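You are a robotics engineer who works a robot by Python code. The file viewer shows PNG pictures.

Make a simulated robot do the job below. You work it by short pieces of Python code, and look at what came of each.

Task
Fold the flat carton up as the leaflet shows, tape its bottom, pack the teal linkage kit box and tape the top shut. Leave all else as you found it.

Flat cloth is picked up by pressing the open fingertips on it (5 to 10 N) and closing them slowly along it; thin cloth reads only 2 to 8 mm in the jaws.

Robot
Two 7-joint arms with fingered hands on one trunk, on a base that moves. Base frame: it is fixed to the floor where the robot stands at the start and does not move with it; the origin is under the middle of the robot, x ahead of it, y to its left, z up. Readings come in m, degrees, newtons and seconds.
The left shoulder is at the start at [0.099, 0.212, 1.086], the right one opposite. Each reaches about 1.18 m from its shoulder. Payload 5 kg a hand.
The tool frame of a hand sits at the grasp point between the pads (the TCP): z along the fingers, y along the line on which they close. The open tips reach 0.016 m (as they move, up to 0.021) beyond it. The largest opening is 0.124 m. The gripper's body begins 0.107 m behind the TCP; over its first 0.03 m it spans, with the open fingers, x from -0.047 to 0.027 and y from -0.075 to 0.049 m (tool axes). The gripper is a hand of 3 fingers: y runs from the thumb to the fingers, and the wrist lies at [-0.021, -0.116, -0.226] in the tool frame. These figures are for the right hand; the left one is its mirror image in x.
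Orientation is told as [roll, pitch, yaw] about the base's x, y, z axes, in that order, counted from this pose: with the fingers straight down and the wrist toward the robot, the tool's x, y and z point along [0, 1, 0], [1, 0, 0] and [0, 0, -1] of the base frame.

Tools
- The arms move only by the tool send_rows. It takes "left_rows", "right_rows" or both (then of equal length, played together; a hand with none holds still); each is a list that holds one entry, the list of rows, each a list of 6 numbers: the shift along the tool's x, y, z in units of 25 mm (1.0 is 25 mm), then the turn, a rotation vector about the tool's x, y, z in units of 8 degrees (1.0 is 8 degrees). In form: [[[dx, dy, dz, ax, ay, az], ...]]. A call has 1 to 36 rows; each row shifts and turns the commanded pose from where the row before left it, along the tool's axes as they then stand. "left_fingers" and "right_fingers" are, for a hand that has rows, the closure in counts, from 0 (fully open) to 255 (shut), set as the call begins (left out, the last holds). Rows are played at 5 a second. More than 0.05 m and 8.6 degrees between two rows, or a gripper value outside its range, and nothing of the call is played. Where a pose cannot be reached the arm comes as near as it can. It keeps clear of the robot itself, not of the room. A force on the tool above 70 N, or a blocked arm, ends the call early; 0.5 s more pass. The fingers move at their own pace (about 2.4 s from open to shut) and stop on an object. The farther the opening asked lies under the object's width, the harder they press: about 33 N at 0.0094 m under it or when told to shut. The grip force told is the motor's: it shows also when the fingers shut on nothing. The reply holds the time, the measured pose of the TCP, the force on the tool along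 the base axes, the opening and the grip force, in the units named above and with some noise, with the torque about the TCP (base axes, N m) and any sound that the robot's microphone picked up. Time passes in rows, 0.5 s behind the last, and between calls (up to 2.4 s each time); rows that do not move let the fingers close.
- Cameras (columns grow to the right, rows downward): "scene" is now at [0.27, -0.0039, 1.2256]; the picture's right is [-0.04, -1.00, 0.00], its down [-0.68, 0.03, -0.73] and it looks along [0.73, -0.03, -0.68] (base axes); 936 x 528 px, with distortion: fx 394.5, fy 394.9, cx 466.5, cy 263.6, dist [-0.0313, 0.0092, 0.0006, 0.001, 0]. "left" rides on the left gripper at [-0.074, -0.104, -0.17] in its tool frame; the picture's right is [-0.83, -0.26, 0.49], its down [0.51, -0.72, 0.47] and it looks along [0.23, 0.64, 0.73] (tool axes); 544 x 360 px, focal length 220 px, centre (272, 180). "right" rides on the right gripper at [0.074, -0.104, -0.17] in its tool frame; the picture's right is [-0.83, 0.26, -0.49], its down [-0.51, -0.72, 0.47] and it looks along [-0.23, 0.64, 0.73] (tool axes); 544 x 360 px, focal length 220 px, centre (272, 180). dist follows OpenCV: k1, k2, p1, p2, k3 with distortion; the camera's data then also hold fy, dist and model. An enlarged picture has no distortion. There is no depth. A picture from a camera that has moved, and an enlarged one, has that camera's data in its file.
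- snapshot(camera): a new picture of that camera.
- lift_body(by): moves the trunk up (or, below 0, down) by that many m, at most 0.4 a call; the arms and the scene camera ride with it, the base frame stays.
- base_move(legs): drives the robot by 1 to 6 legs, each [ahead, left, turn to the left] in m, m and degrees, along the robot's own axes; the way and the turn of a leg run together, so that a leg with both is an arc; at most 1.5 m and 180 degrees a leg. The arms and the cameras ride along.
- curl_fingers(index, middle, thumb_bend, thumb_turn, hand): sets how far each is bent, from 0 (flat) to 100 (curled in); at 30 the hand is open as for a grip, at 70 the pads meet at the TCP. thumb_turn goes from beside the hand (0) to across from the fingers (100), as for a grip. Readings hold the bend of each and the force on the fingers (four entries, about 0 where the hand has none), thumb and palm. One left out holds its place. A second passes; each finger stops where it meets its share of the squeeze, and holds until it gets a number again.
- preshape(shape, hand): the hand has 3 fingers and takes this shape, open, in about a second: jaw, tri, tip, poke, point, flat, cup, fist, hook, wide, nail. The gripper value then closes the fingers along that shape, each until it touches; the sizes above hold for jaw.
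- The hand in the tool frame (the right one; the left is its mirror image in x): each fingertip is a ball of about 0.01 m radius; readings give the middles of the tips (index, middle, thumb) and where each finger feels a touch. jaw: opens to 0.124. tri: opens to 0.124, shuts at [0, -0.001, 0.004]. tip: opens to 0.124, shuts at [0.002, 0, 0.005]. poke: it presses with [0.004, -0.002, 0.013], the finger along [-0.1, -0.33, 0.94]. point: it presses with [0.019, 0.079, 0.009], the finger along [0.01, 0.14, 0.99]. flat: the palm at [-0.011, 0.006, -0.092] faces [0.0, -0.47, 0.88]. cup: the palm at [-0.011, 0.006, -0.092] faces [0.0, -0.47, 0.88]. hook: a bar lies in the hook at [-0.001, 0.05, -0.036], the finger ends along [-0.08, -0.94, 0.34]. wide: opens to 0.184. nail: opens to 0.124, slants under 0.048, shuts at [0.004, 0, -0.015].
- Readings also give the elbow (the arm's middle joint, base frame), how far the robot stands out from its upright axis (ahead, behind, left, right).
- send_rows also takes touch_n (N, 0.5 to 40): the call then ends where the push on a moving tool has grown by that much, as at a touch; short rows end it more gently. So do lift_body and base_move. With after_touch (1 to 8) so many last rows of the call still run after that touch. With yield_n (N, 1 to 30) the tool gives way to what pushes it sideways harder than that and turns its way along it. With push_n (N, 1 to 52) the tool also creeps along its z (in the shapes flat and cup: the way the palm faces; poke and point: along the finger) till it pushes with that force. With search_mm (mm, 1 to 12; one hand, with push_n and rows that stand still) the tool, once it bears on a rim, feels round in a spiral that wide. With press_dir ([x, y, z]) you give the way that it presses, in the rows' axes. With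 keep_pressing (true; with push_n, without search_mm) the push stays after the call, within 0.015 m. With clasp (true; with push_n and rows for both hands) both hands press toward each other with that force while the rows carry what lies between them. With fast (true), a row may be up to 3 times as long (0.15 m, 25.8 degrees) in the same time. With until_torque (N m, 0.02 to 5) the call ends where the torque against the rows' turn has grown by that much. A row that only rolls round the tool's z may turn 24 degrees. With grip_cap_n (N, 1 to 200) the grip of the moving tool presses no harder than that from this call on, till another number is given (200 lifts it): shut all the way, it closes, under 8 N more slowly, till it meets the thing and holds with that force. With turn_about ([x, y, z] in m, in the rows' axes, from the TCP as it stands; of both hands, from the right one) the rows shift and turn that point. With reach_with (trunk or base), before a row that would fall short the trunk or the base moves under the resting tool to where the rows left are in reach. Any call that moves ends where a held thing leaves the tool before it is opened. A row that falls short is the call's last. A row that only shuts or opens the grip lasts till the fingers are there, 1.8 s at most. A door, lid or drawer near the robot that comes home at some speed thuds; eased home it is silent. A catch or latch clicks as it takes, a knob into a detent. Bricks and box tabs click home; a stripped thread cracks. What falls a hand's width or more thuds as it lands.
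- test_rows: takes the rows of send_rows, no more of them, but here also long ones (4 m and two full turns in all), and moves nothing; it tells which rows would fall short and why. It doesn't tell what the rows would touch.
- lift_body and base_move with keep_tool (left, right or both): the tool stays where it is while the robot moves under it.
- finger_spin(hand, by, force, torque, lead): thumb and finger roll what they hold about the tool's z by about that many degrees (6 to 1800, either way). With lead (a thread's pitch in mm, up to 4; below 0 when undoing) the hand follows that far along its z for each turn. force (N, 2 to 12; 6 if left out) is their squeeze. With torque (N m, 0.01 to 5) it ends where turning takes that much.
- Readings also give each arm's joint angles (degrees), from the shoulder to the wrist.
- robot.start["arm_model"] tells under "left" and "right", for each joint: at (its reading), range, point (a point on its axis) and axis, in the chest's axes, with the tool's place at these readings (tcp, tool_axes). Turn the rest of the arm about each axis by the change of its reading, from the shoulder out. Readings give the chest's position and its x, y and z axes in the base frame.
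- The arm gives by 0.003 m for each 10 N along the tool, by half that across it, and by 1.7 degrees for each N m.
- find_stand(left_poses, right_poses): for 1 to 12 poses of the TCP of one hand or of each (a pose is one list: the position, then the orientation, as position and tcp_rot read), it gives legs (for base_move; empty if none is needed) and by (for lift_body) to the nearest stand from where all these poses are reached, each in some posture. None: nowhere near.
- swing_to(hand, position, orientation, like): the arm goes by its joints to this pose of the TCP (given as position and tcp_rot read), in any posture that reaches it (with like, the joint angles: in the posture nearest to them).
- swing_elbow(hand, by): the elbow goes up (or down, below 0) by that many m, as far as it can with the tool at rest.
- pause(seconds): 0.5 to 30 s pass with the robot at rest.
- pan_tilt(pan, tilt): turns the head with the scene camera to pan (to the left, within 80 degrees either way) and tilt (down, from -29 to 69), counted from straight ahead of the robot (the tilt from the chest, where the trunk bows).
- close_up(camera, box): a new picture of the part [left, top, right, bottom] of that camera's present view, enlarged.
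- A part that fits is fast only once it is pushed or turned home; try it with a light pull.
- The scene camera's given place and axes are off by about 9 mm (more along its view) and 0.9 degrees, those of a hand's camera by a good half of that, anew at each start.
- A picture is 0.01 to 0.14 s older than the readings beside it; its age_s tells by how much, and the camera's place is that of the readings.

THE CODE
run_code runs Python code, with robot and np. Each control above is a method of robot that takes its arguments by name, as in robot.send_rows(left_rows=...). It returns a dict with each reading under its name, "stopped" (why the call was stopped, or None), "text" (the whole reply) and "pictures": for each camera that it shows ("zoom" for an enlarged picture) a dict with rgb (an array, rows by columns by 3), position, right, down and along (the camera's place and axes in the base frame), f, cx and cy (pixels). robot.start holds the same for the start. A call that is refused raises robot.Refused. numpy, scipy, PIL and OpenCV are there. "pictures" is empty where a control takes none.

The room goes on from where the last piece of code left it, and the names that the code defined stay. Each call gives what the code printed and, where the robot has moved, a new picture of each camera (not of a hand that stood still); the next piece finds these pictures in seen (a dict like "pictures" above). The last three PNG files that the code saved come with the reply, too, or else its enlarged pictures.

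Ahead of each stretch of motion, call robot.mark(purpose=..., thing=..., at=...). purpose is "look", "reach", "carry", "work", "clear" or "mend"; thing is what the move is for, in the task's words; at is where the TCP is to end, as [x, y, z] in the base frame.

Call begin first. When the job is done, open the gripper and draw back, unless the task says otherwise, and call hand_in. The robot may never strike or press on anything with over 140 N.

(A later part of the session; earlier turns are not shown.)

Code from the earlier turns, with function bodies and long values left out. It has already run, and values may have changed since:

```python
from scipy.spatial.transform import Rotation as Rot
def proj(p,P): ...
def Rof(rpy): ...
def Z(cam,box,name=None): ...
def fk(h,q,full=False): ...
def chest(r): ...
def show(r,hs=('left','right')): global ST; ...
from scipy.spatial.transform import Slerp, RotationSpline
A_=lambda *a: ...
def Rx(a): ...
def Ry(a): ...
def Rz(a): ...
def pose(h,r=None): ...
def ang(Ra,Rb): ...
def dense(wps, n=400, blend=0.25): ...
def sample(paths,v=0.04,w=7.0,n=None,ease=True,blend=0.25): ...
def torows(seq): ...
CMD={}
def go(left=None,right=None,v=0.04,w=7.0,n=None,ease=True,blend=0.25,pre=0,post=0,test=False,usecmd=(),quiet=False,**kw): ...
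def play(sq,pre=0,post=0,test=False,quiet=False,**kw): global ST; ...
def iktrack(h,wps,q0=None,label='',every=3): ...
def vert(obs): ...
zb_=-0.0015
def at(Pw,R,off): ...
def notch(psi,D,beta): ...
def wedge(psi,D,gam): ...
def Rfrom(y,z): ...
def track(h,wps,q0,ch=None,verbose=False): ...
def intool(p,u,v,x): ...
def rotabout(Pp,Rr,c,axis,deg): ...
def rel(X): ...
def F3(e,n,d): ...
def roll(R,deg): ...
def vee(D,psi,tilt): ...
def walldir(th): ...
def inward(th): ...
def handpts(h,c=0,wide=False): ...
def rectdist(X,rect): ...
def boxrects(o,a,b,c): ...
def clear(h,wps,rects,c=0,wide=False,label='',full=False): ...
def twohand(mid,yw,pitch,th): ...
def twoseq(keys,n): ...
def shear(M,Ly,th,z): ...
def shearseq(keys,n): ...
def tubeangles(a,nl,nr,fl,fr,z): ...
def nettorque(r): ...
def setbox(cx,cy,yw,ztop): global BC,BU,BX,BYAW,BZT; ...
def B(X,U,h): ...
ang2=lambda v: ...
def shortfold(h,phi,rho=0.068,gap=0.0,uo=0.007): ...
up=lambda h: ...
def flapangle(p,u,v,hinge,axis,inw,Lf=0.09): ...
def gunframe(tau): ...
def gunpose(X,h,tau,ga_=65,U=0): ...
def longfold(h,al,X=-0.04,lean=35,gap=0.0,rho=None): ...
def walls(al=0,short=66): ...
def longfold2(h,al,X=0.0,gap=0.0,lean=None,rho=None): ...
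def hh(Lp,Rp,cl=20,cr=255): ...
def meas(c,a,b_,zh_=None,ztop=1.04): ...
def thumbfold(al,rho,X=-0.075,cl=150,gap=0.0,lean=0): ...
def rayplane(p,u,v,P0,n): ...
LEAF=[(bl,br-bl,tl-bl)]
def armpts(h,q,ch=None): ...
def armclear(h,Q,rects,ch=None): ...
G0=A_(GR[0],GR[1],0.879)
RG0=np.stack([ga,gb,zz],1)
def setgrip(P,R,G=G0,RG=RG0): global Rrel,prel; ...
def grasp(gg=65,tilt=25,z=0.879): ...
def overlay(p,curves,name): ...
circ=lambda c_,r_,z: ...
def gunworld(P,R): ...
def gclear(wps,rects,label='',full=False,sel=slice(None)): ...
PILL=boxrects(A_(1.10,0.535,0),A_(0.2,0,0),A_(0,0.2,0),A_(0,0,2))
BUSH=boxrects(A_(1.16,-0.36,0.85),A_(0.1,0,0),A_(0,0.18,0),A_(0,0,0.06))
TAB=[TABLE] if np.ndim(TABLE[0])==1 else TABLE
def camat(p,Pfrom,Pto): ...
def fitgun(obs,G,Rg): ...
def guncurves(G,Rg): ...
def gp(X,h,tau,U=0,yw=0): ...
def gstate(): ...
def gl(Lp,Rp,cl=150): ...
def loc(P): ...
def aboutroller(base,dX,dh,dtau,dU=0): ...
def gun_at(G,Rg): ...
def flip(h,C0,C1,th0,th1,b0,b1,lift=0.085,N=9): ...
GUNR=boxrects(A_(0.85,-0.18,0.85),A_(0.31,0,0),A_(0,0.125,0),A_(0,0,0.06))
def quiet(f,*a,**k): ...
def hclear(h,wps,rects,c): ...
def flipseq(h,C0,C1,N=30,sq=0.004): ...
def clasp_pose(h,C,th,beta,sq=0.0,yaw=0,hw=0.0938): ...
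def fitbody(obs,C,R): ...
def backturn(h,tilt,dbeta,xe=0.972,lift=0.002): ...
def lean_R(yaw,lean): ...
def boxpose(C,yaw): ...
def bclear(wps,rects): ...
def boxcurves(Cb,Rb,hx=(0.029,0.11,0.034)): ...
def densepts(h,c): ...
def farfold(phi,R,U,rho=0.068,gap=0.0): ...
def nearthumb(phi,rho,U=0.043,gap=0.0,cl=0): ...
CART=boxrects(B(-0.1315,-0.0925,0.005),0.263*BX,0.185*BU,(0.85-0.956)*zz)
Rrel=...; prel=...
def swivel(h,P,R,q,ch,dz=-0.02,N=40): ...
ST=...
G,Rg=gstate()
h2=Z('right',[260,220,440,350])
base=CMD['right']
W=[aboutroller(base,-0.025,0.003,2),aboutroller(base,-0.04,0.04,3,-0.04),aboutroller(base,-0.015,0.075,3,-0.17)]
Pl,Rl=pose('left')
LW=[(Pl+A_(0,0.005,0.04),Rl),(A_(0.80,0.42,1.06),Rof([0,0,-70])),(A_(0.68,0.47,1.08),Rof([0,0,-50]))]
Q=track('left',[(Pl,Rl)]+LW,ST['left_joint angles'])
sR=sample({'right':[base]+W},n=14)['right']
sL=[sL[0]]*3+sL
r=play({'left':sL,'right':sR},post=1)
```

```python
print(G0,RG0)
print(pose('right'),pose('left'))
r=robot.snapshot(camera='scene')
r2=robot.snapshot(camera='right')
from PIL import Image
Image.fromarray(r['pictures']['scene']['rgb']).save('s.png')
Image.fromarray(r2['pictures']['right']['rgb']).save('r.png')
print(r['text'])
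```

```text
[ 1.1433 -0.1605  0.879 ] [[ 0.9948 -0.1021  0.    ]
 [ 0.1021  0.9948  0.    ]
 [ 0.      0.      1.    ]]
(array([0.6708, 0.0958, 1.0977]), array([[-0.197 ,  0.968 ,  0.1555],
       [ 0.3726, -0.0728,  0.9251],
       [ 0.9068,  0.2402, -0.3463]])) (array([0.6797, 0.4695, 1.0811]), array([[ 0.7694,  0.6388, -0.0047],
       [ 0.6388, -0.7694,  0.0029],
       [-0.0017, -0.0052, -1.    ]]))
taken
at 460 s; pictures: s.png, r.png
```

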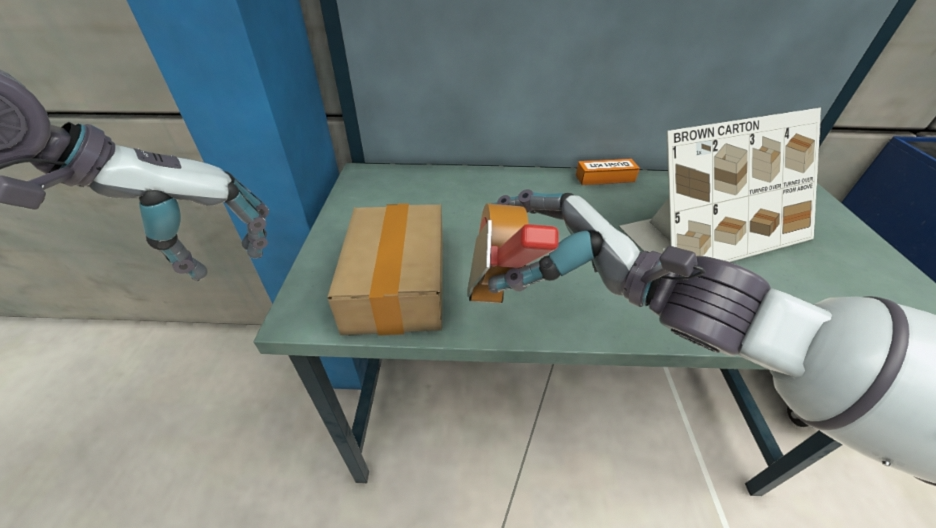

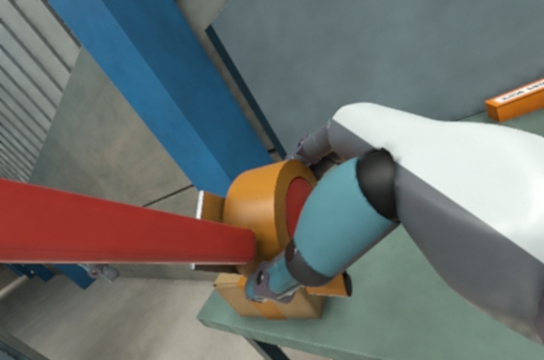

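```python
G,Rg=gunworld(*pose('right'))
print(G,Rg,prel,Rrel,zb_)
p=Z('scene',[430,170,630,320]);overlay(p,guncurves(G,Rg),'a.png')
p2=Z('right',[130,120,400,340]);overlay(p2,guncurves(G,Rg),'b.png')
print(CART,LEAF,BUSH,PILL,TAB)
```

```text
[0.6899 0.1042 0.9767] [[ 0.6056  0.7942  0.0499]
 [ 0.0386  0.0333 -0.9987]
 [-0.7948  0.6067 -0.0105]] [-0.1081  0.058   0.0062] [[-0.8257  0.3924  0.4051]
 [ 0.4061  0.9121 -0.0558]
 [-0.3914  0.1185 -0.9126]] -0.0015
[(array([0.7155, 0.1817, 0.956 ]), array([0.263, 0.   , 0.   ]), array([0.   , 0.185, 0.   ])), (array([0.7155, 0.1817, 0.85  ]), array([0.263, 0.   , 0.   ]), array([0.   , 0.185, 0.   ])), (array([0.7155, 0.1817, 0.956 ]), array([0.263, 0.   , 0.   ]), array([-0.   , -0.   , -0.106])), (array([0.7155, 0.3667, 0.956 ]), array([0.263, 0.   , 0.   ]), array([-0.   , -0.   , -0.106])), (array([0.7155, 0.1817, 0.956 ]), array([0.   , 0.185, 0.   ]), array([-0.   , -0.   , -0.106])), (array([0.9785, 0.1817, 0.956 ]), array([0.   , 0.185, 0.   ]), array([-0.   , -0.   , -0.106]))] [(array([ 0.842 , -0.3124,  0.8485]), array([ 0.1153, -0.4063,  0.    ]), array([0.1478, 0.042 , 0.2615]))] [(array([ 1.16, -0.36,  0.85]), array([0.1, 0. , 0. ]), array([0.  , 0.18, 0.  ])), (array([ 1.16, -0.36,  0.91]), array([0.1, 0. , 0. ]), array([0.  , 0.18, 0.  ])), (array([ 1.16, -0.36,  0.85]), array([0.1, 0. , 0. ]), array([0.  , 0.  , 0.06])), (array([ 1.16, -0.18,  0.85]), array([0.1, 0. , 0. ]), array([0.  , 0.  , 0.06])), (array([ 1.16, -0.36,  0.85]), array([0.  , 0.18, 0.  ]), array([0.  , 0.  , 0.06])), (array([ 1.26, -0.36,  0.85]), array([0.  , 0.18, 0.  ]), array([0.  , 0.  , 0.06]))] [(array([1.1  , 0.535, 0.   ]), array([0.2, 0. , 0. ]), array([0. , 0.2, 0. ])), (array([1.1  , 0.535, 2.   ]), array([0.2, 0. , 0. ]), array([0.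 , 0.2, 0. ])), (array([1.1  , 0.535, 0.   ]), array([0.2, 0. , 0. ]), array([0., 0., 2.])), (array([1.1  , 0.735, 0.   ]), array([0.2, 0. , 0. ]), array([0., 0., 2.])), (array([1.1  , 0.535, 0.   ]), array([0. , 0.2, 0. ]), array([0., 0., 2.])), (array([1.3  , 0.535, 0.   ]), array([0. , 0.2, 0. ]), array([0., 0., 2.]))] [(array([ 0.7 , -0.9 ,  0.85]), array([0.65, 0.  , 0.  ]), array([0.  , 1.42, 0.  ]))]
at 460 s; pictures: a.png, b.png
```

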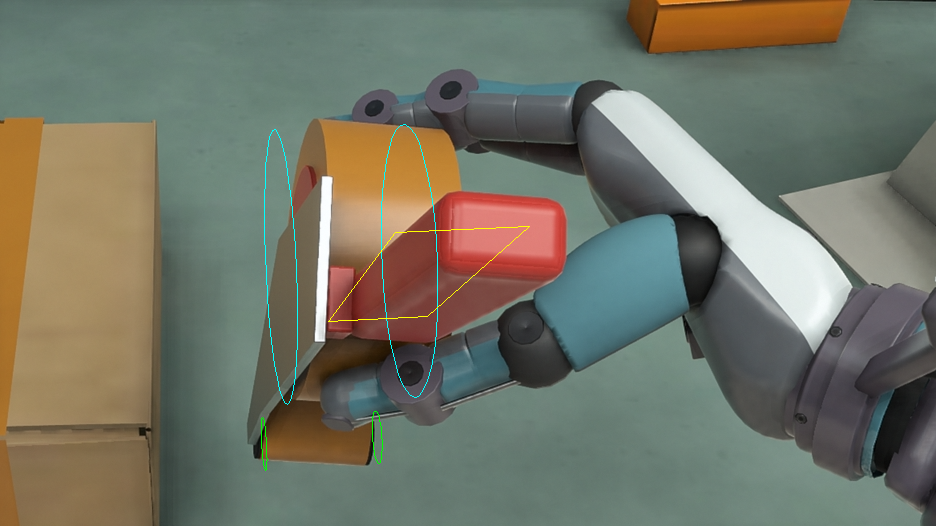

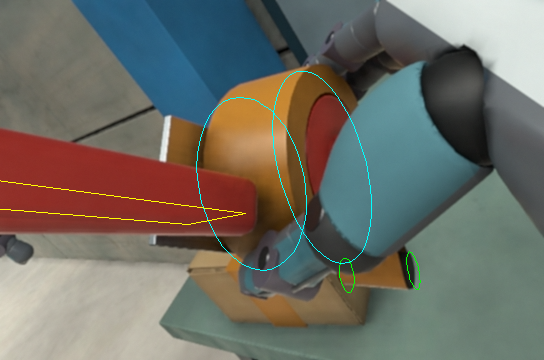

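```python
obs=[(p,(259,440),(0,0,-0.026)),(p,(373,443),(0,0,0.026)),(p,(321,341),(-0.176,0.016,-0.0275)),(p,(327,177),(-0.177,0.073,-0.0275)),(p,(505,235),(-0.293,0.036,0)),
(p2,(408,270),(0,0,0.026)),(p2,(155,245),(-0.176,0.016,-0.0275)),(p2,(166,117),(-0.177,0.073,-0.0275))]
G1,Rg1=fitgun(obs,G,Rg)
overlay(p,guncurves(G1,Rg1),'a.png');overlay(p2,guncurves(G1,Rg1),'b.png')
print(G1,Rg1)
```

```text
resid mm [3.6 1.3 2.6 0.8 3.9 2.  2.8 1.8] shift [-0.0005  0.0025  0.0036] rot [ 5.9 -1.6 -4.9]
[0.6894 0.1067 0.9803] [[ 0.632   0.7742 -0.0337]
 [ 0.067  -0.098  -0.9929]
 [-0.7721  0.6253 -0.1138]]
at 460 s; pictures: a.png, b.png
```

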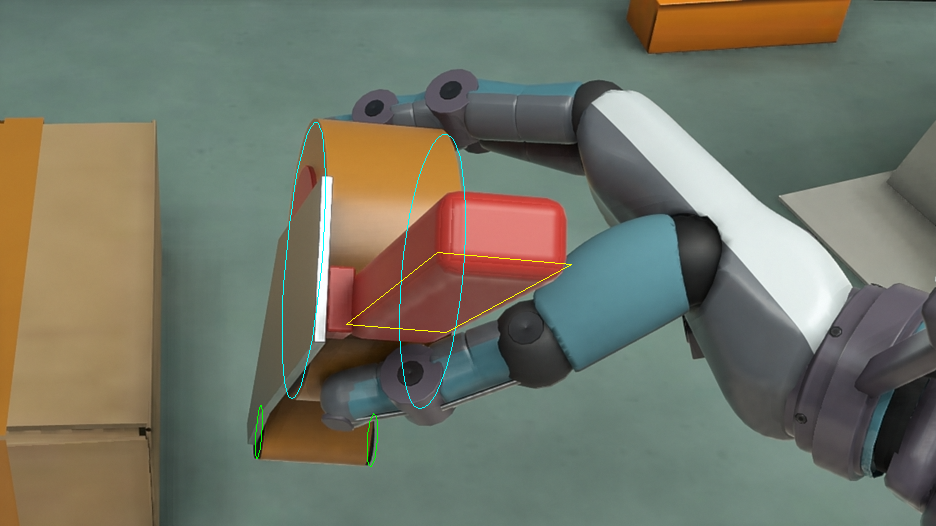

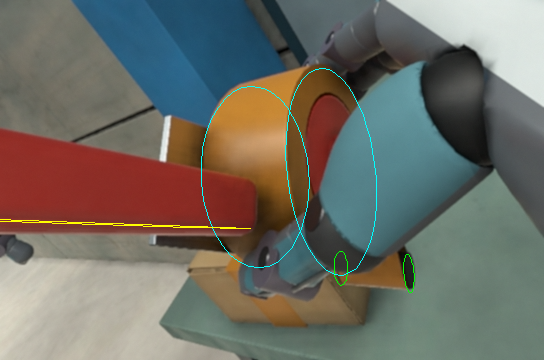

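```python
setgrip(*pose('right'),G=G1,RG=Rg1)
print({k:v for k,v in ST.items() if k not in ('pictures','text')})
HOME=gun_at(G0+A_(-0.005,0.005,0),RG0);print(HOME)
P0,R0=pose('right')
def sl(Ra,Rb,t): return Slerp([0,1],Rot.from_matrix([Ra,Rb]))(t).as_matrix()
for dx in (0,0.06,0.11):
    ch=chest(ST);ch=(ch[0]+A_(dx,0,0),)+tuple(ch[1:])
    wps=[(P0+A_(dx,0,0),R0),(A_(0.84,0.05,1.13),sl(R0,HOME[1],0.3)),(A_(0.965,-0.045,1.04),sl(R0,HOME[1],0.85)),(HOME[0]+A_(0,0,0.08),HOME[1]),(HOME[0]+A_(0,0,0.025),HOME[1]),HOME]
    Q=track('right',wps,ST['right_joint angles'],ch)
    print(Q.round(0))
    print(armclear('right',Q,LEAF,ch))
    gclear(wps,BUSH,'bush');gclear(wps,CART,'cart');gclear(wps,LEAF,'leaf');gclear(wps,TAB,'tab',full=True)
```

```text
{'stopped': None, 'time_s': 460.2, 'left_position': [0.6797, 0.4695, 1.0811], 'left_tcp_rot': [-0.1, 0.3, -50.3], 'left_force': [-0.7, 0.4, 0.0], 'left_moment': [-0.03, 0.0, 0.0], 'left_grip_width': 0.0523, 'left_grasp_force': 0.1, 'left_shape': 'jaw', 'left_bend': [54.0, 53.0, 53.0, 100.0], 'left_finger forces': [0.0, 0.1, 0.0, 0.0, 0.0, 0.1], 'left_fingertips': [[-0.0092, 0.035, 0.0046], [0.0153, 0.036, 0.0048], [0.0006, -0.036, 0.0037]], 'left_joint angles': [95.6, 74.3, -67.1, 117.8, 94.1, -61.1, -8.8], 'left_elbow': [0.2729, 0.8435, 1.2507], 'right_position': [0.6708, 0.0958, 1.0977], 'right_tcp_rot': [69.1, -13.9, -4.3], 'right_force': [-0.3, 0.1, -4.6], 'right_moment': [0.02, -0.06, 0.0], 'right_grip_width': 0.103, 'right_grasp_force': 33.2, 'right_shape': 'jaw', 'right_bend': [39.0, 38.0, 37.0, 98.0], 'right_finger forces': [17.8, 10.3, 0.0, 0.0, 28.1, 0.0], 'right_fingertips': [[0.0082, 0.0557, 0.0062], [-0.0158, 0.0589, 0.006], [0.0004, -0.06, 0.0048]], 'right_touch': [[0.0082, 0.0538, 0.0061], [-0.014, 0.0529, 0.004],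 [0.0006, -0.0526, 0.0041]], 'right_joint angles': [54.3, 65.5, -46.0, 131.3, 24.0, -16.7, 108.8], 'right_elbow': [0.2499, -0.4596, 1.1086], "left joints allow a turn about the tool's z of": [170.0, -160.0], "right joints allow a turn about the tool's z of": [130.0, -360.0], 'trunk travel left (down, up)': [-0.473, 0.091], 'robot x, y, heading': [0.0561, 0.1756, 0.1], 'stands out': [0.702, 0.26, 0.75, 0.727], 'chest position': [0.0987, 0.1784, 1.2918], 'chest axes': [[0.92, -0.0003, -0.3919], [0.0003, 1.0, 0.0], [0.3919, -0.0001, 0.92]], 'head pan, tilt': [-2.4, 42.9]}
(array([ 1.0295, -0.1063,  0.8771]), array([[-0.8341,  0.3266,  0.4445],
       [ 0.2943,  0.9451, -0.1421],
       [-0.4665,  0.0123, -0.8844]]))
right err 0.000 margin [78. 58. 73. 13. 63. 59. 77.] q0 [ 47.  62. -37. 131.  35. -19.  95.] qN [ 82.  35. -53.  60.  81. -50. -71.] elb [ 0.24 -0.45  1.08] [ 0.48 -0.28  1.09]
[[ 47.  62. -37. 131.  35. -19.  95.]
 [ 62.  64. -49. 126.  46. -16.  85.]
 [ 77.  65. -63. 120.  61. -14.  70.]
 [ 91.  64. -74. 114.  82. -13.  47.]
 [ 92.  61. -72. 108.  96. -19.  27.]
 [ 90.  58. -67. 103. 100. -26.  15.]
 [ 89.  56. -62.  99. 101. -33.   7.]
 [ 88.  53. -59.  96. 100. -38.   0.]
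 [ 88.  51. -57.  93.  98. -43.  -6.]
 [ 88.  49. -56.  90.  96. -47. -13.]
 [ 88.  48. -55.  88.  94. -50. -19.]
 [ 88.  46. -54.  86.  92. -52. -25.]
 [ 88.  45. -54.  84.  89. -54. -31.]
 [ 88.  44. -54.  81.  87. -56. -37.]
 [ 88.  43. -55.  78.  85. -56. -44.]
 [ 88.  41. -55.  73.  84. -56. -52.]
 [ 88.  39. -54.  68.  83. -56. -60.]
 [ 87.  38. -55.  65.  81. -54. -66.]
 [ 84.  36. -54.  63.  81. -52. -69.]
 [ 82.  35. -53.  60.  81. -50. -71.]]
[(391, 5), (359, 5), (328, 5), (296, 5), (269, 5), (247, 5), (231, 5), (219, 5), (209, 5), (200, 5), (191, 5), (182, 5), (172, 5), (162, 5), (146, 5), (117, 5), (86, 5), (65, 5), (53, 5), (45, 5)]
bush min mm 20 at pt 39 step 37/42
cart min mm 51 at pt 0 step 0/42
leaf min mm 117 at pt 35 step 35/42
tab 116(2) 120(2) 125(2) 130(2) 134(39) 136(39) 139(39) 142(39) 144(39) 147(39) 149(39) 151(39) 153(39) 155(39) 156(39) 156(39) 156(39) 155(39) 154(39) 152(39) 151(39) 149(39) 146(0) 143(0) 140(0) 137(0) 134(0) 131(0) 127(0) 122(0) 117(0) 111(0) 104(0) 97(0) 89(0) 79(0) 67(0) 52(0) 37(0) 22(0) 7(0) -6(0)
right err 0.000 margin [79. 66. 75. 13. 67. 62. 77.] q0 [ 47.  62. -37. 131.  35. -19.  95.] qN [ 79.  43. -57.  75.  80. -47. -62.] elb [ 0.3  -0.45  1.08] [ 0.49 -0.34  1.09]
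[[ 47.  62. -37. 131.  35. -19.  95.]
 [ 60.  66. -48. 128.  45. -17.  85.]
 [ 75.  67. -60. 124.  59. -15.  71.]
 [ 87.  67. -70. 120.  75. -15.  53.]
 [ 91.  66. -72. 116.  88. -18.  35.]
 [ 91.  64. -69. 112.  95. -23.  22.]
 [ 90.  62. -66. 109.  97. -29.  13.]
 [ 89.  60. -63. 106.  97. -34.   6.]
 [ 88.  59. -61. 104.  96. -39.  -1.]
 [ 88.  57. -59. 101.  95. -42.  -7.]
 [ 88.  55. -58.  99.  93. -46. -13.]
 [ 88.  54. -58.  97.  91. -48. -19.]
 [ 88.  53. -58.  95.  89. -50. -25.]
 [ 88.  51. -58.  93.  87. -52. -31.]
 [ 87.  50. -58.  90.  85. -53. -38.]
 [ 87.  48. -58.  85.  84. -53. -45.]
 [ 86.  47. -58.  81.  83. -53. -52.]
 [ 84.  46. -58.  78.  81. -52. -58.]
 [ 82.  45. -58.  77.  80. -49. -60.]
 [ 79.  43. -57.  75.  80. -47. -62.]]
[(339, 3), (319, 5), (298, 5), (278, 5), (260, 5), (244, 5), (231, 5), (219, 5), (210, 5), (200, 5), (191, 5), (182, 5), (172, 5), (161, 5), (144, 5), (115, 5), (85, 5), (65, 5), (53, 5), (45, 5)]
bush min mm 20 at pt 39 step 34/39
cart min mm 45 at pt 0 step 0/39
leaf min mm 117 at pt 35 step 32/39
tab 115(2) 122(2) 129(2) 135(39) 139(39) 143(39) 146(39) 149(39) 152(39) 154(39) 155(39) 156(39) 156(39) 156(39) 155(39) 154(39) 152(39) 150(39) 148(39) 146(0) 143(0) 140(0) 137(0) 134(0) 131(0) 126(0) 121(0) 116(0) 110(0) 104(0) 97(0) 89(0) 79(0) 66(0) 51(0) 37(0) 22(0) 7(0) -6(0)
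right err 0.000 margin [81. 73. 78. 13. 70. 64. 77.] q0 [ 47.  62. -37. 131.  35. -19.  95.] qN [ 77.  50. -60.  85.  78. -45. -55.] elb [ 0.35 -0.45  1.08] [ 0.51 -0.38  1.1 ]
[[ 47.  62. -37. 131.  35. -19.  95.]
 [ 58.  66. -46. 129.  44. -17.  86.]
 [ 70.  69. -56. 127.  54. -16.  75.]
 [ 81.  70. -65. 125.  68. -16.  59.]
 [ 87.  70. -69. 123.  80. -18.  43.]
 [ 89.  69. -69. 120.  88. -22.  30.]
 [ 89.  68. -67. 117.  92. -27.  20.]
 [ 89.  66. -65. 115.  94. -31.  12.]
 [ 88.  64. -63. 113.  94. -35.   5.]
 [ 88.  63. -62. 110.  93. -39.  -2.]
 [ 88.  61. -61. 108.  92. -43.  -8.]
 [ 87.  60. -60. 106.  90. -45. -14.]
 [ 87.  58. -60. 104.  88. -48. -20.]
 [ 87.  57. -60. 102.  86. -49. -26.]
 [ 87.  56. -60.  99.  84. -51. -32.]
 [ 86.  54. -60.  95.  83. -51. -40.]
 [ 85.  53. -60.  91.  82. -51. -47.]
 [ 83.  52. -61.  88.  80. -49. -52.]
 [ 80.  51. -60.  87.  79. -47. -53.]
 [ 77.  50. -60.  85.  78. -45. -55.]]
[(296, 3), (290, 5), (278, 5), (267, 5), (256, 5), (245, 5), (234, 5), (224, 5), (214, 5), (204, 5), (194, 5), (184, 5), (173, 5), (161, 5), (144, 5), (115, 5), (85, 5), (65, 5), (53, 5), (45, 5)]
bush min mm 20 at pt 39 step 33/38
cart min mm 45 at pt 0 step 0/38
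leaf min mm 117 at pt 35 step 31/38
tab 115(2) 124(2) 132(39) 136(39) 141(39) 144(39) 148(39) 151(39) 153(39) 155(39) 156(39) 156(39) 156(39) 155(39) 154(39) 153(39) 151(39) 149(39) 146(0) 144(0) 141(0) 138(0) 135(0) 132(0) 127(0) 122(0) 117(0) 111(0) 105(0) 98(0) 89(0) 80(0) 67(0) 52(0) 37(0) 22(0) 7(0) -6(0)
at 460 s; pictures: none, as the robot has not moved
```

```python
robot.mark(purpose='carry',thing='tape gun',at=[float(x) for x in HOME[0]])
r=robot.base_move(legs=[[0.11,0,0]],keep_tool='left');show(r)
if not r['stopped']:
    P0,R0=pose('right')
    wps=[(A_(0.87,0.04,1.12),sl(R0,HOME[1],0.33)),(A_(0.97,-0.05,1.04),sl(R0,HOME[1],0.87)),(HOME[0]+A_(-0.004,0.004,0.085),HOME[1]),(HOME[0]+A_(0,0,0.04),HOME[1])]
    Q=track('right',[(P0,R0)]+wps,ST['right_joint angles'])
    print(Q[:,5].round(0),min(armclear('right',Q,LEAF)))
    w2=[(P0,R0)]+wps
    gclear(w2,BUSH,'bush');gclear(w2,CART,'cart');gclear(w2,LEAF,'leaf');gclear(w2,TAB,'tab')
    print(r['robot x, y, heading'])
    go(right=wps,v=0.03,w=6,test=True)
```

```text
t 463.2 stopped: None
left [0.6786, 0.4688, 1.0797] [-0.1, 0.3, -50.2] F [-0.2, -0.2, 0.1] M [0.01, 0.02, 0.01] w 0.0523 g 0.1 ff [0.0, 0.1, 0.0, 0.0, 0.0, 0.0] q [92.1, 86.4, -65.1, 132.8, 94.7, -57.1, -4.8] elb [0.2912, 0.8637, 1.2737]
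right [0.7804, 0.0963, 1.0986] [69.2, -13.9, -4.3] F [-0.3, 0.1, -5.0] M [-0.01, -0.01, -0.02] w 0.1036 g 33.2 ff [17.1, 10.6, 0.0, 0.0, 28.7, 0.1] q [54.4, 65.5, -46.1, 131.2, 24.1, -16.7, 108.7] elb [0.3593, -0.4574, 1.108]
right_touch : [[0.0078, 0.0534, 0.0041], [-0.0143, 0.0522, 0.0039], [-0.0001, -0.0527, 0.0039]]
right err 0.000 margin [80. 74. 75. 13. 68. 63. 77.] q0 [ 47.  62. -37. 131.  35. -19.  95.] qN [ 80.  51. -60.  87.  79. -47. -53.] elb [ 0.35 -0.45  1.07] [ 0.51 -0.38  1.12]
[-19. -17. -15. -14. -16. -21. -27. -32. -36. -40. -43. -46. -48. -50. -51. -52. -51. -49. -47.] (53, 5)
bush min mm 20 at pt 39 step 34/36
cart min mm 45 at pt 0 step 0/36
leaf min mm 119 at pt 35 step 31/36
tab min mm 33 at pt 0 step 35/36
[0.1664, 0.1752, 0.1]
24 rows: every row is in reach
right fingertips at the last pose, as now bent (base frame): [[1.044, -0.052, 0.909], [1.065, -0.057, 0.92], [1.012, -0.163, 0.913]]
at 463 s; pictures: scene, right
```

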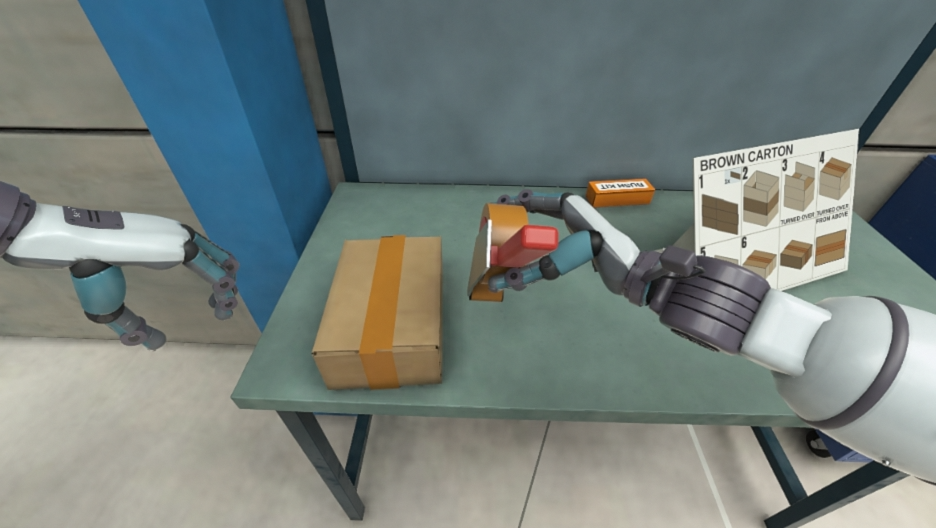

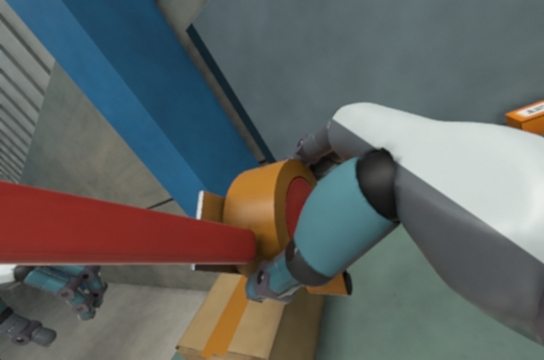

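```python
r=go(right=wps,v=0.03,w=6)
G,Rg=gunworld(*pose('right'));print(G,Rg)
p=Z('scene',[400,150,700,350]);overlay(p,guncurves(G,Rg),'a.png')
p2=Z('right',[130,120,400,340]);overlay(p2,guncurves(G,Rg),'b.png')
```

```text
24 rows
t 468.5 stopped: None
right [1.0299, -0.1068, 0.9163] [-27.8, -0.4, 71.0] F [0.8, 0.3, -4.5] M [-0.03, -0.05, -0.04] w 0.1035 g 33.0 ff [17.9, 11.3, 0.0, 0.0, 29.3, 0.0] q [99.6, 53.9, -89.1, 86.7, 90.0, -34.5, -51.3] elb [0.5274, -0.3988, 1.2086]
right_touch : [[0.0093, 0.0532, 0.0041], [-0.0136, 0.0529, 0.0041], [0.0007, -0.0519, 0.0038]]
right joints allow a turn about the tool's z of : [10.0, -160.0]
[ 1.1387 -0.1559  0.9183] [[ 0.9947 -0.1032  0.0019]
 [ 0.1032  0.9946  0.0049]
 [-0.0024 -0.0047  1.    ]]
at 469 s; pictures: scene, right, a.png, b.png
```

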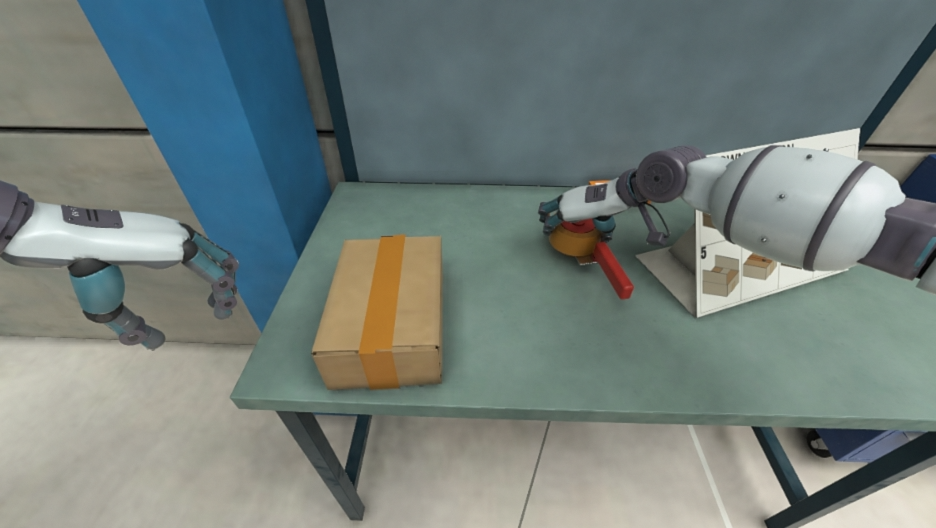

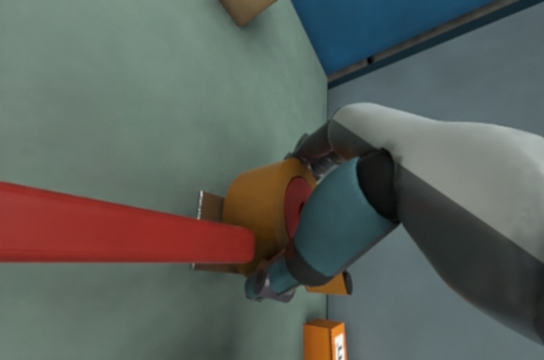

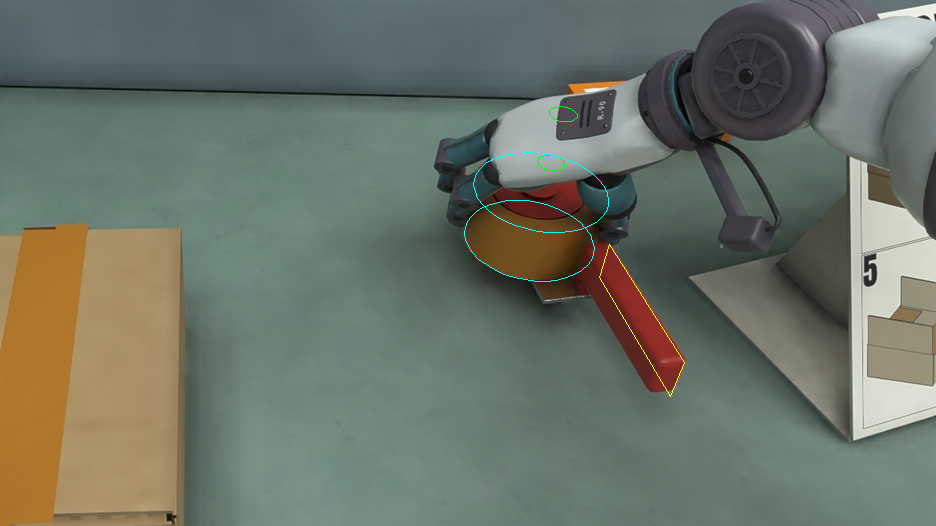

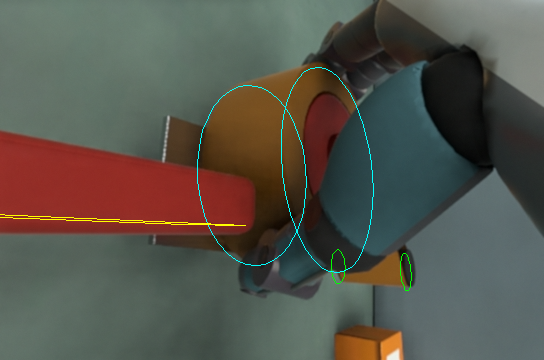

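```python
r=go(right=[(HOME[0]-A_(0,0,0.006),HOME[1])],v=0.005,touch_n=4.5)
G,Rg=gunworld(*pose('right'));print(G)
p=Z('scene',[500,170,680,320]);overlay(p,guncurves(G,Rg),'a.png')
```

```text
12 rows
t 471.4 stopped: stopped in row 12 (right hand): the force on the tool changed by as much as was asked; the commanded pose now lies on the row's line, as far along as the tool got
right [1.0282, -0.1053, 0.8783] [-27.7, -1.2, 71.0] F [0.7, 0.3, -2.7] M [0.08, -0.06, -0.06] w 0.1029 g 33.0 ff [17.5, 11.2, 0.0, 0.0, 28.7, 0.1] q [96.0, 52.9, -89.0, 84.9, 90.3, -31.3, -53.3] elb [0.5297, -0.3976, 1.1925]
right_touch : [[0.0092, 0.0536, 0.0038], [-0.0129, 0.0529, 0.0034], [0.0002, -0.0521, 0.0036]]
right joints allow a turn about the tool's z of : [10.0, -160.0]
stopped in row 12 (right hand) : the force on the tool changed by as much as was asked; the commanded pose now lies on the row's line, as far along as the tool got
[ 1.137  -0.1544  0.8799]
at 471 s; pictures: scene, right, a.png
```

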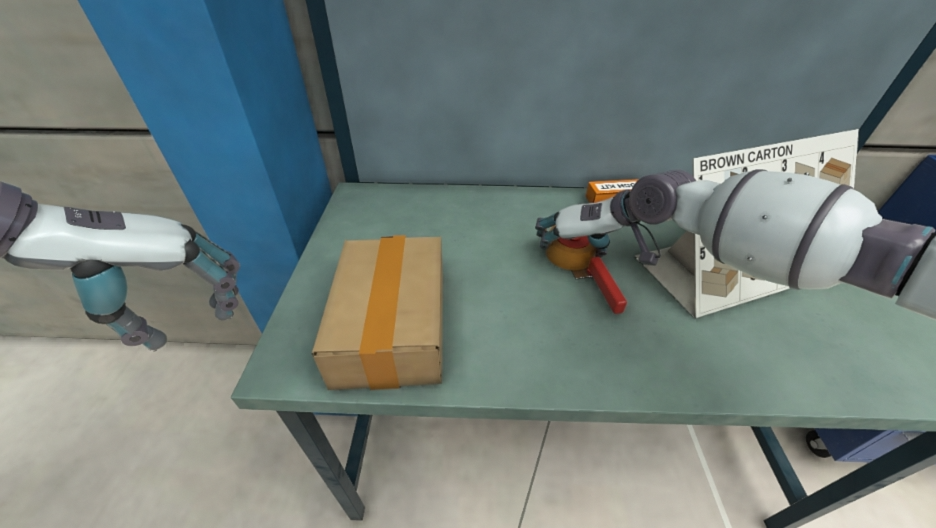

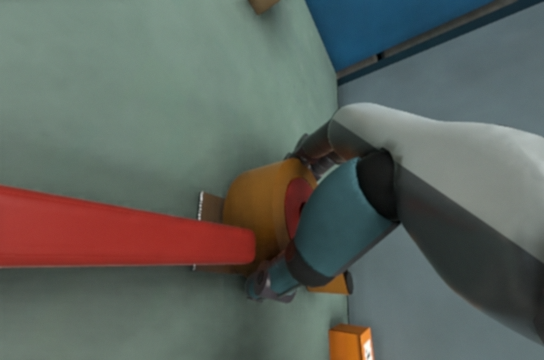

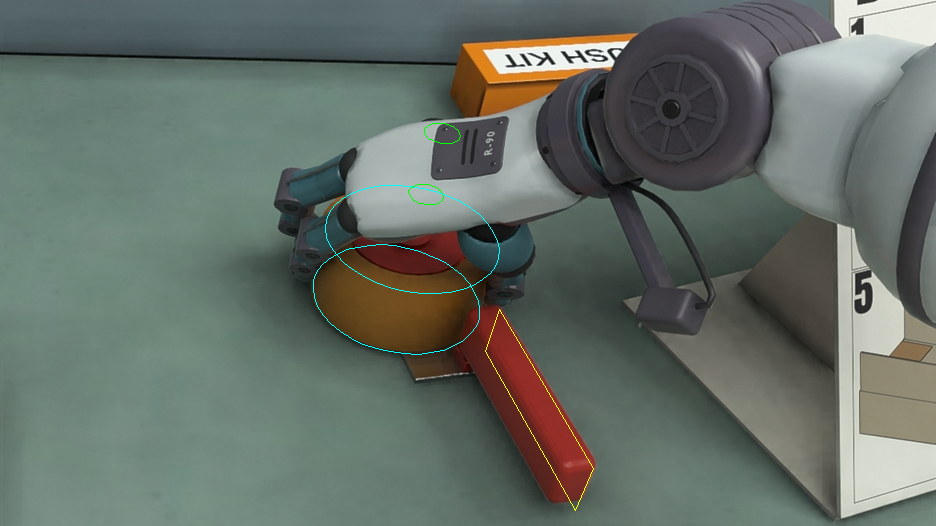

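```python
P0,R0=pose('right');UP=(P0+A_(0.004,0,0.085),R0)
cpos=A_(0.074,-0.104,-0.17);cr=A_(-0.83,0.26,-0.49);cd=A_(-0.51,-0.72,0.47);ca=A_(-0.23,0.64,0.73)
TG=[A_(0.9785,0.274+dy,z) for dy in (-0.035,0.035) for z in (0.85,0.956)]
best=[]
for roll in (-25,-15,-5,5):
  for pitch in (-15,0,15):
    for yaw in (50,60,70,80):
      R=Rof([roll,pitch,yaw])
      for cy in (-0.08,-0.04,0,0.04,0.08):
        for cz in (1.14,1.18):
          C=A_(1.06,cy,cz);P=C-R@cpos
          uv=np.array([[272+220*((t-C)@(R@cr))/((t-C)@(R@ca)),180+220*((t-C)@(R@cd))/((t-C)@(R@ca))] for t in TG])
          if uv[:,0].min()<25 or uv[:,0].max()>230 or uv[:,1].min()<20 or uv[:,1].max()>330 or P[2]<0.975: continue
          ang=np.degrees(Rot.from_matrix(R0.T@R).magnitude())
          best.append((np.linalg.norm(P-UP[0])+ang*0.003,roll,pitch,yaw,cy,cz,P.round(3),uv.mean(0).round(0)))
best.sort(key=lambda b:b[0])
for b in best[:12]: print(b)
```

```text
(np.float64(0.2557987895051674), -5, 0, 80, -0.08, 1.18, array([1.165, 0.007, 1.017]), array([165.,  58.]))
(np.float64(0.2605097151714235), 5, 0, 70, -0.08, 1.18, array([ 1.151, -0.002,  1.004]), array([148.,  77.]))
(np.float64(0.26404943147439486), 5, 0, 80, -0.08, 1.18, array([1.136, 0.012, 1.004]), array([188.,  87.]))
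(np.float64(0.2648480004718422), 5, 0, 60, -0.08, 1.18, array([ 1.163, -0.019,  1.004]), array([100.,  69.]))
(np.float64(0.282838882317122), -5, 0, 80, -0.04, 1.18, array([1.165, 0.047, 1.017]), array([155.,  70.]))
(np.float64(0.28839404681354464), 5, 0, 70, -0.04, 1.18, array([1.151, 0.038, 1.004]), array([141.,  91.]))
(np.float64(0.28920535924790747), 5, 0, 60, -0.04, 1.18, array([1.163, 0.021, 1.004]), array([96., 86.]))
(np.float64(0.2897678905171833), -5, -15, 70, -0.08, 1.14, array([1.192, 0.024, 1.01 ]), array([82., 74.]))
(np.float64(0.29117651864374233), -15, -15, 80, -0.08, 1.14, array([1.198, 0.036, 1.027]), array([100.,  56.]))
(np.float64(0.29502429401630487), 5, 0, 80, -0.04, 1.18, array([1.136, 0.052, 1.004]), array([180.,  99.]))
(np.float64(0.2974159302330809), -5, -15, 80, -0.08, 1.14, array([1.172, 0.045, 1.01 ]), array([133.,  95.]))
(np.float64(0.301073426909807), -5, 0, 70, 0, 1.18, array([1.179, 0.067, 1.017]), array([99., 71.]))
at 471 s; pictures: none, as the robot has not moved
```

```python
LOOK=(A_(1.14,0.015,1.005),Rof([3,0,72]))
wps=[(P0+A_(0.002,0,0.04),R0),UP,LOOK]
Q=track('right',[(P0,R0)]+wps,ST['right_joint angles']);print(Q.round(0),armclear('right',Q,LEAF))
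print(GUNR if isinstance(GUNR,list) else type(GUNR))
clear('right',[(P0,R0)]+wps,GUNR,label='gun',full=True);clear('right',[(P0,R0)]+wps,BUSH,label='bush');clear('right',[(P0,R0)]+wps,LEAF,label='leaf');clear('right',[(P0,R0)]+wps,CART,label='cart')
go(right=wps,v=0.03,w=6,test=True)
```

```text
Traceback (most recent call last):
  File "code220", line 3, in <module>
    Q=track('right',[(P0,R0)]+wps,ST['right_joint angles']);print(Q.round(0),armclear('right',Q,LEAF))
  File "code33", line 4, in track
    seq=sample({h:wps},ease=False)[h];E=0;Q=[];EL=[]
        ~~~~~~^^^^^^^^^^^^^^^^^^^^
  File "code14", line 20, in sample
    D={h:dense(wp,blend=blend) for h,wp in paths.items()};C={}
         ~~~~~^^^^^^^^^^^^^^^^
  File "code14", line 15, in dense
    d=[max(np.linalg.norm(Ps[i+1]-Ps[i]),ang(wps[i][1],wps[i+1][1])*0.005,1e-5) for i in range(len(wps)-1)]
                                         ~~~^^^^^^^^^^^^^^^^^^^^^^^
TypeError: 'numpy.float64' object is not callable
at 471 s; pictures: none, as the robot has not moved
```

```python
def ang(Ra,Rb): return float(np.degrees(Rot.from_matrix(Ra.T@Rb).magnitude()))
Q=track('right',[(P0,R0)]+wps,ST['right_joint angles']);print(Q.round(0),armclear('right',Q,LEAF))
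print(GUNR if isinstance(GUNR,list) else type(GUNR))
clear('right',[(P0,R0)]+wps,GUNR,label='gun',full=True);clear('right',[(P0,R0)]+wps,BUSH,label='bush');clear('right',[(P0,R0)]+wps,LEAF,label='leaf');clear('right',[(P0,R0)]+wps,CART,label='cart')
go(right=wps,v=0.03,w=6,test=True)
```

```text
right err 0.000 margin [ 67.  38.  74.  24.  69.  35. 106.] q0 [ 85.  52. -73.  85.  83. -38. -54.] qN [103.  15. -59.  26.  95. -80. -66.] elb [ 0.52 -0.39  1.14] [ 0.69 -0.13  1.22]
[[ 85.  52. -73.  85.  83. -38. -54.]
 [ 86.  52. -70.  87.  83. -42. -52.]
 [ 87.  53. -67.  88.  83. -46. -51.]
 [ 89.  51. -65.  85.  86. -52. -52.]
 [ 91.  46. -63.  79.  90. -59. -53.]
 [ 93.  40. -62.  69.  93. -66. -54.]
 [ 96.  33. -61.  59.  94. -71. -56.]
 [ 99.  26. -60.  46.  95. -76. -59.]
 [103.  15. -59.  26.  95. -80. -66.]] [(45, 5), (52, 5), (61, 5), (63, 5), (69, 5), (55, 3), (51, 2), (57, 2), (89, 2)]
[(array([ 0.85, -0.18,  0.85]), array([0.31, 0.  , 0.  ]), array([0.   , 0.125, 0.   ])), (array([ 0.85, -0.18,  0.91]), array([0.31, 0.  , 0.  ]), array([0.   , 0.125, 0.   ])), (array([ 0.85, -0.18,  0.85]), array([0.31, 0.  , 0.  ]), array([0.  , 0.  , 0.06])), (array([ 0.85 , -0.055,  0.85 ]), array([0.31, 0.  , 0.  ]), array([0.  , 0.  , 0.06])), (array([ 0.85, -0.18,  0.85]), array([0.   , 0.125, 0.   ]), array([0.  , 0.  , 0.06])), (array([ 1.16, -0.18,  0.85]), array([0.   , 0.125, 0.   ]), array([0.  , 0.  , 0.06]))]
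gun -4(10) -7(11) -5(10) -1(10) 13(10) 27(10) 41(10) 50(10) 58(10) 64(10) 69(10) 72(10) 75(10) 77(10) 79(10) 80(10) 81(10) 81(10) 82(10)
bush min mm 134 at pt 10 step 12/19
leaf min mm 40 at pt 21 step 0/19
cart min mm 190 at pt 0 step 15/19
12 rows: every row is in reach
right fingertips at the last pose, as now bent (base frame): [[1.15, 0.072, 0.999], [1.175, 0.066, 0.998], [1.123, -0.041, 1.001]]
at 471 s; pictures: scene
```

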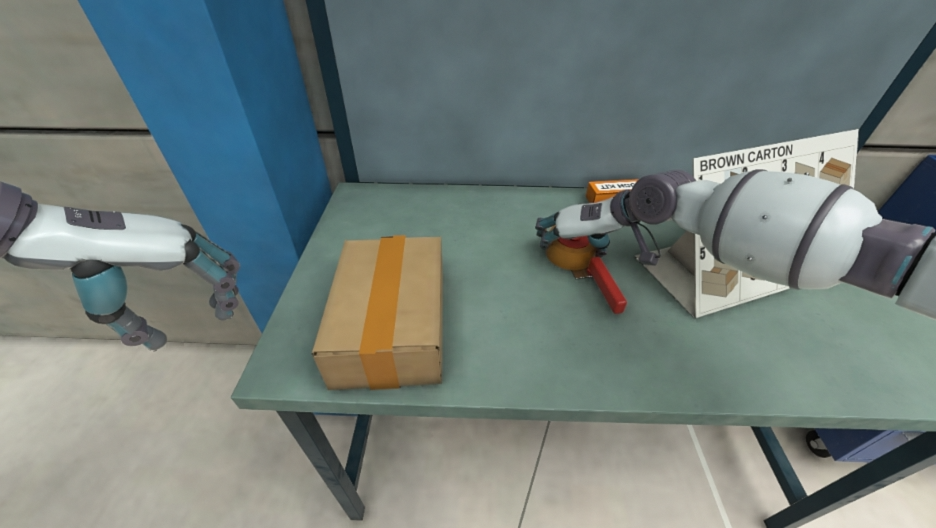

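```python
LOOK=(A_(1.13,0.03,1.01),Rof([3,0,72]))
wps=[(P0+A_(0.002,0,0.04),R0),(P0+A_(0.005,0.002,0.08),R0),(A_(1.07,-0.02,1.0),sl(R0,LOOK[1],0.55)),LOOK]
Q=track('right',[(P0,R0)]+wps,ST['right_joint angles']);ac=armclear('right',Q,LEAF);print(ac)
if min(ac)[0]>=44:
    robot.mark(purpose='clear',thing='tape gun',at=[float(x) for x in UP[0]])
    r=robot.send_rows(right_rows=[[[0]*6]*3],right_fingers=0);show(r,('right',))
    r=go(right=wps[:2],v=0.02,w=6)
    if not r['stopped']:
        robot.mark(purpose='look',thing='tape on the far end of the carton',at=[float(x) for x in LOOK[0]])
        r=go(right=wps[2:],v=0.035,w=7)
        p=Z('right',[60,10,240,150],'a.png')
```

```text
right err 0.000 margin [ 68.  41.  74.  32.  68.  36. 111.] q0 [ 85.  52. -73.  85.  83. -38. -54.] qN [102.  18. -60.  34.  96. -79. -61.] elb [ 0.52 -0.39  1.14] [ 0.69 -0.15  1.21]
[(45, 5), (52, 5), (63, 5), (74, 5), (76, 3), (72, 2), (69, 2), (91, 2)]
t 473.8 stopped: None
right [1.0282, -0.1053, 0.8782] [-27.8, -0.9, 71.1] F [-0.7, 1.2, 0.0] M [-0.01, 0.02, 0.0] w 0.1164 g 0.0 ff [0.3, 0.1, 0.1, 0.0, 0.0, 0.0] q [96.1, 52.8, -89.0, 84.8, 90.1, -31.4, -53.1] elb [0.5297, -0.3976, 1.1925]
left_mean force : [-0.05, 0.04, -0.02]
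right_mean force : [-0.18, 0.48, -0.24]
right_touch : [[0.0065, 0.0461, -0.0324], None, None]
right joints allow a turn about the tool's z of : [10.0, -160.0]
7 rows
t 475.8 stopped: None
right [1.0351, -0.1053, 0.9587] [-27.7, -0.9, 71.0] F [0.5, 0.2, 0.8] M [-0.01, -0.02, -0.01] w 0.1162 g 0.1 ff [0.1, 0.1, 0.0, 0.0, 0.1, 0.0] q [101.0, 54.1, -87.0, 87.3, 90.7, -37.7, -50.7] elb [0.5303, -0.4023, 1.2229]
right joints allow a turn about the tool's z of : [280.0, -150.0]
8 rows
t 478.1 stopped: None
right [1.1288, 0.0305, 1.0114] [3.2, -0.2, 71.8] F [0.7, 0.1, -0.4] M [-0.03, 0.0, 0.01] w 0.1162 g 0.0 ff [0.0, 0.0, 0.0, 0.0, 0.0, 0.1] q [107.1, 19.1, -80.5, 32.8, 115.0, -73.5, -62.8] elb [0.6848, -0.1573, 1.2469]
right joints allow a turn about the tool's z of : [160.0, -10.0]
at 478 s; pictures: scene, right, a.png
```

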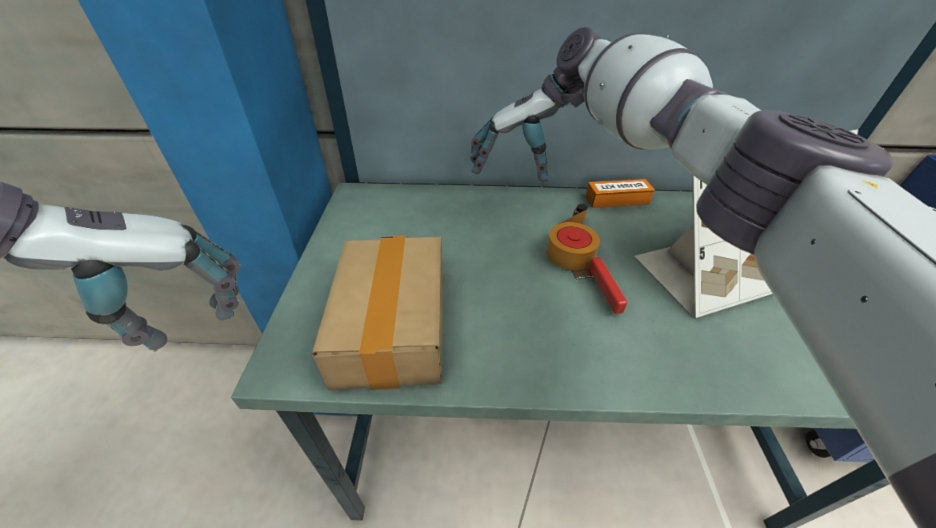

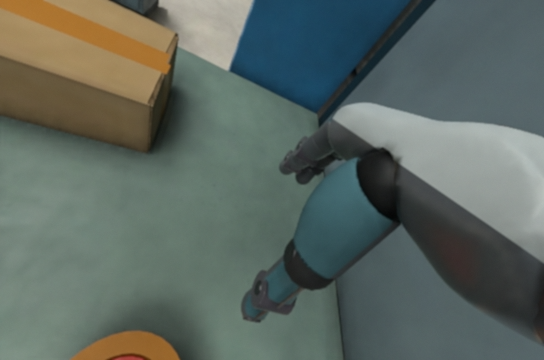

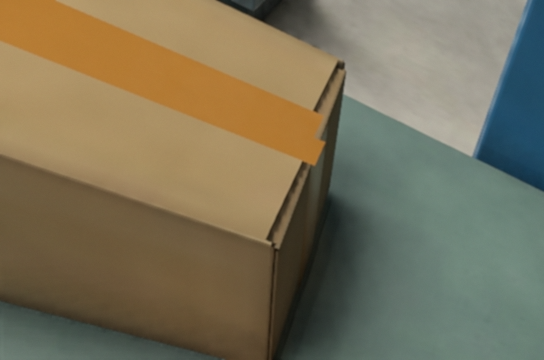

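```python
import cv2
acc=[]
for i in range(8):
    pz=Z('right',[125,35,215,125]);acc.append(pz['rgb'].astype(float))
m=np.mean(acc,0);print(m.shape,pz['position'])
Image.fromarray(np.clip(m*1.8,0,255).astype(np.uint8)).resize((m.shape[1]*2,m.shape[0]*2),Image.BICUBIC).save('a.png')
print(pz['f'])
```

```text
(360, 544, 3) [ 1.0326 -0.0501  1.1797]
879.5
at 481 s; pictures: a.png
```

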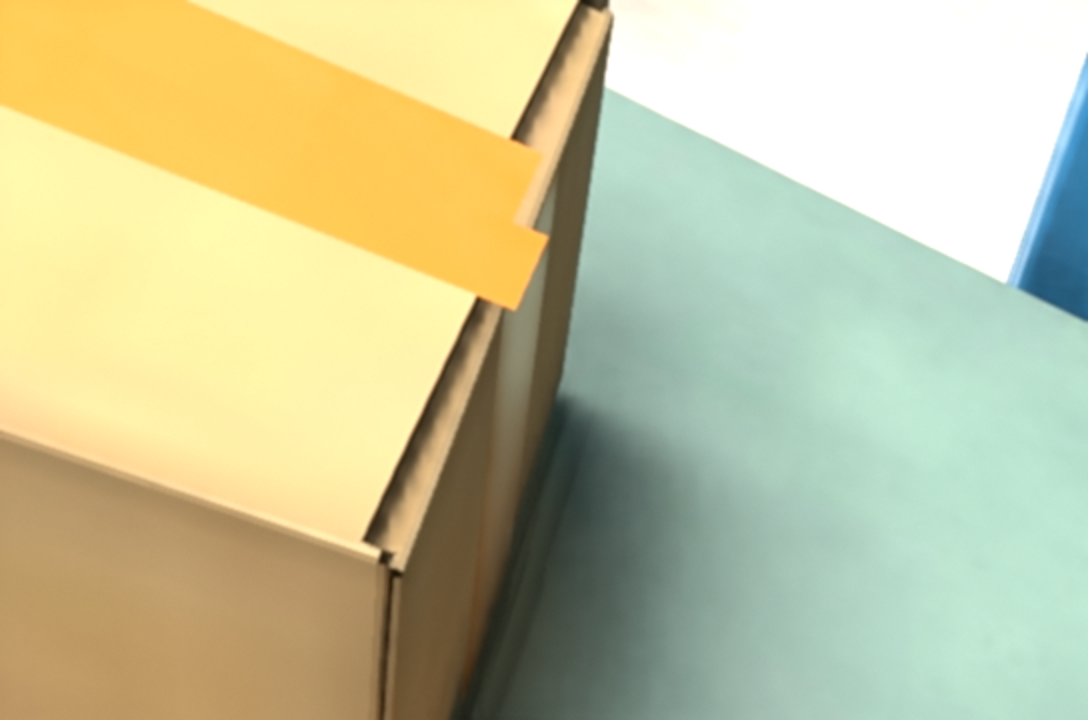

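```python
acc=[]
for i in range(10):
    pz=Z('right',[120,30,210,160]);acc.append(pz['rgb'].astype(float))
m=np.mean(acc,0);Image.fromarray(np.clip(m*1.8,0,255).astype(np.uint8)).resize((m.shape[1]*2,m.shape[0]*2),Image.BICUBIC).save('b.png')
pq=pz
for X in [(0.9785,0.1817,0.951),(0.9785,0.3667,0.951),(0.9785,0.3667,0.85),(0.9785,0.1817,0.85)]: print(np.array(proj(pz,np.array(X)))*2)
```

```text
[446.4841 413.1024]
[621.9342  23.313 ]
[583.5405 291.7399]
[434.5912 675.4422]
at 484 s; pictures: b.png
```

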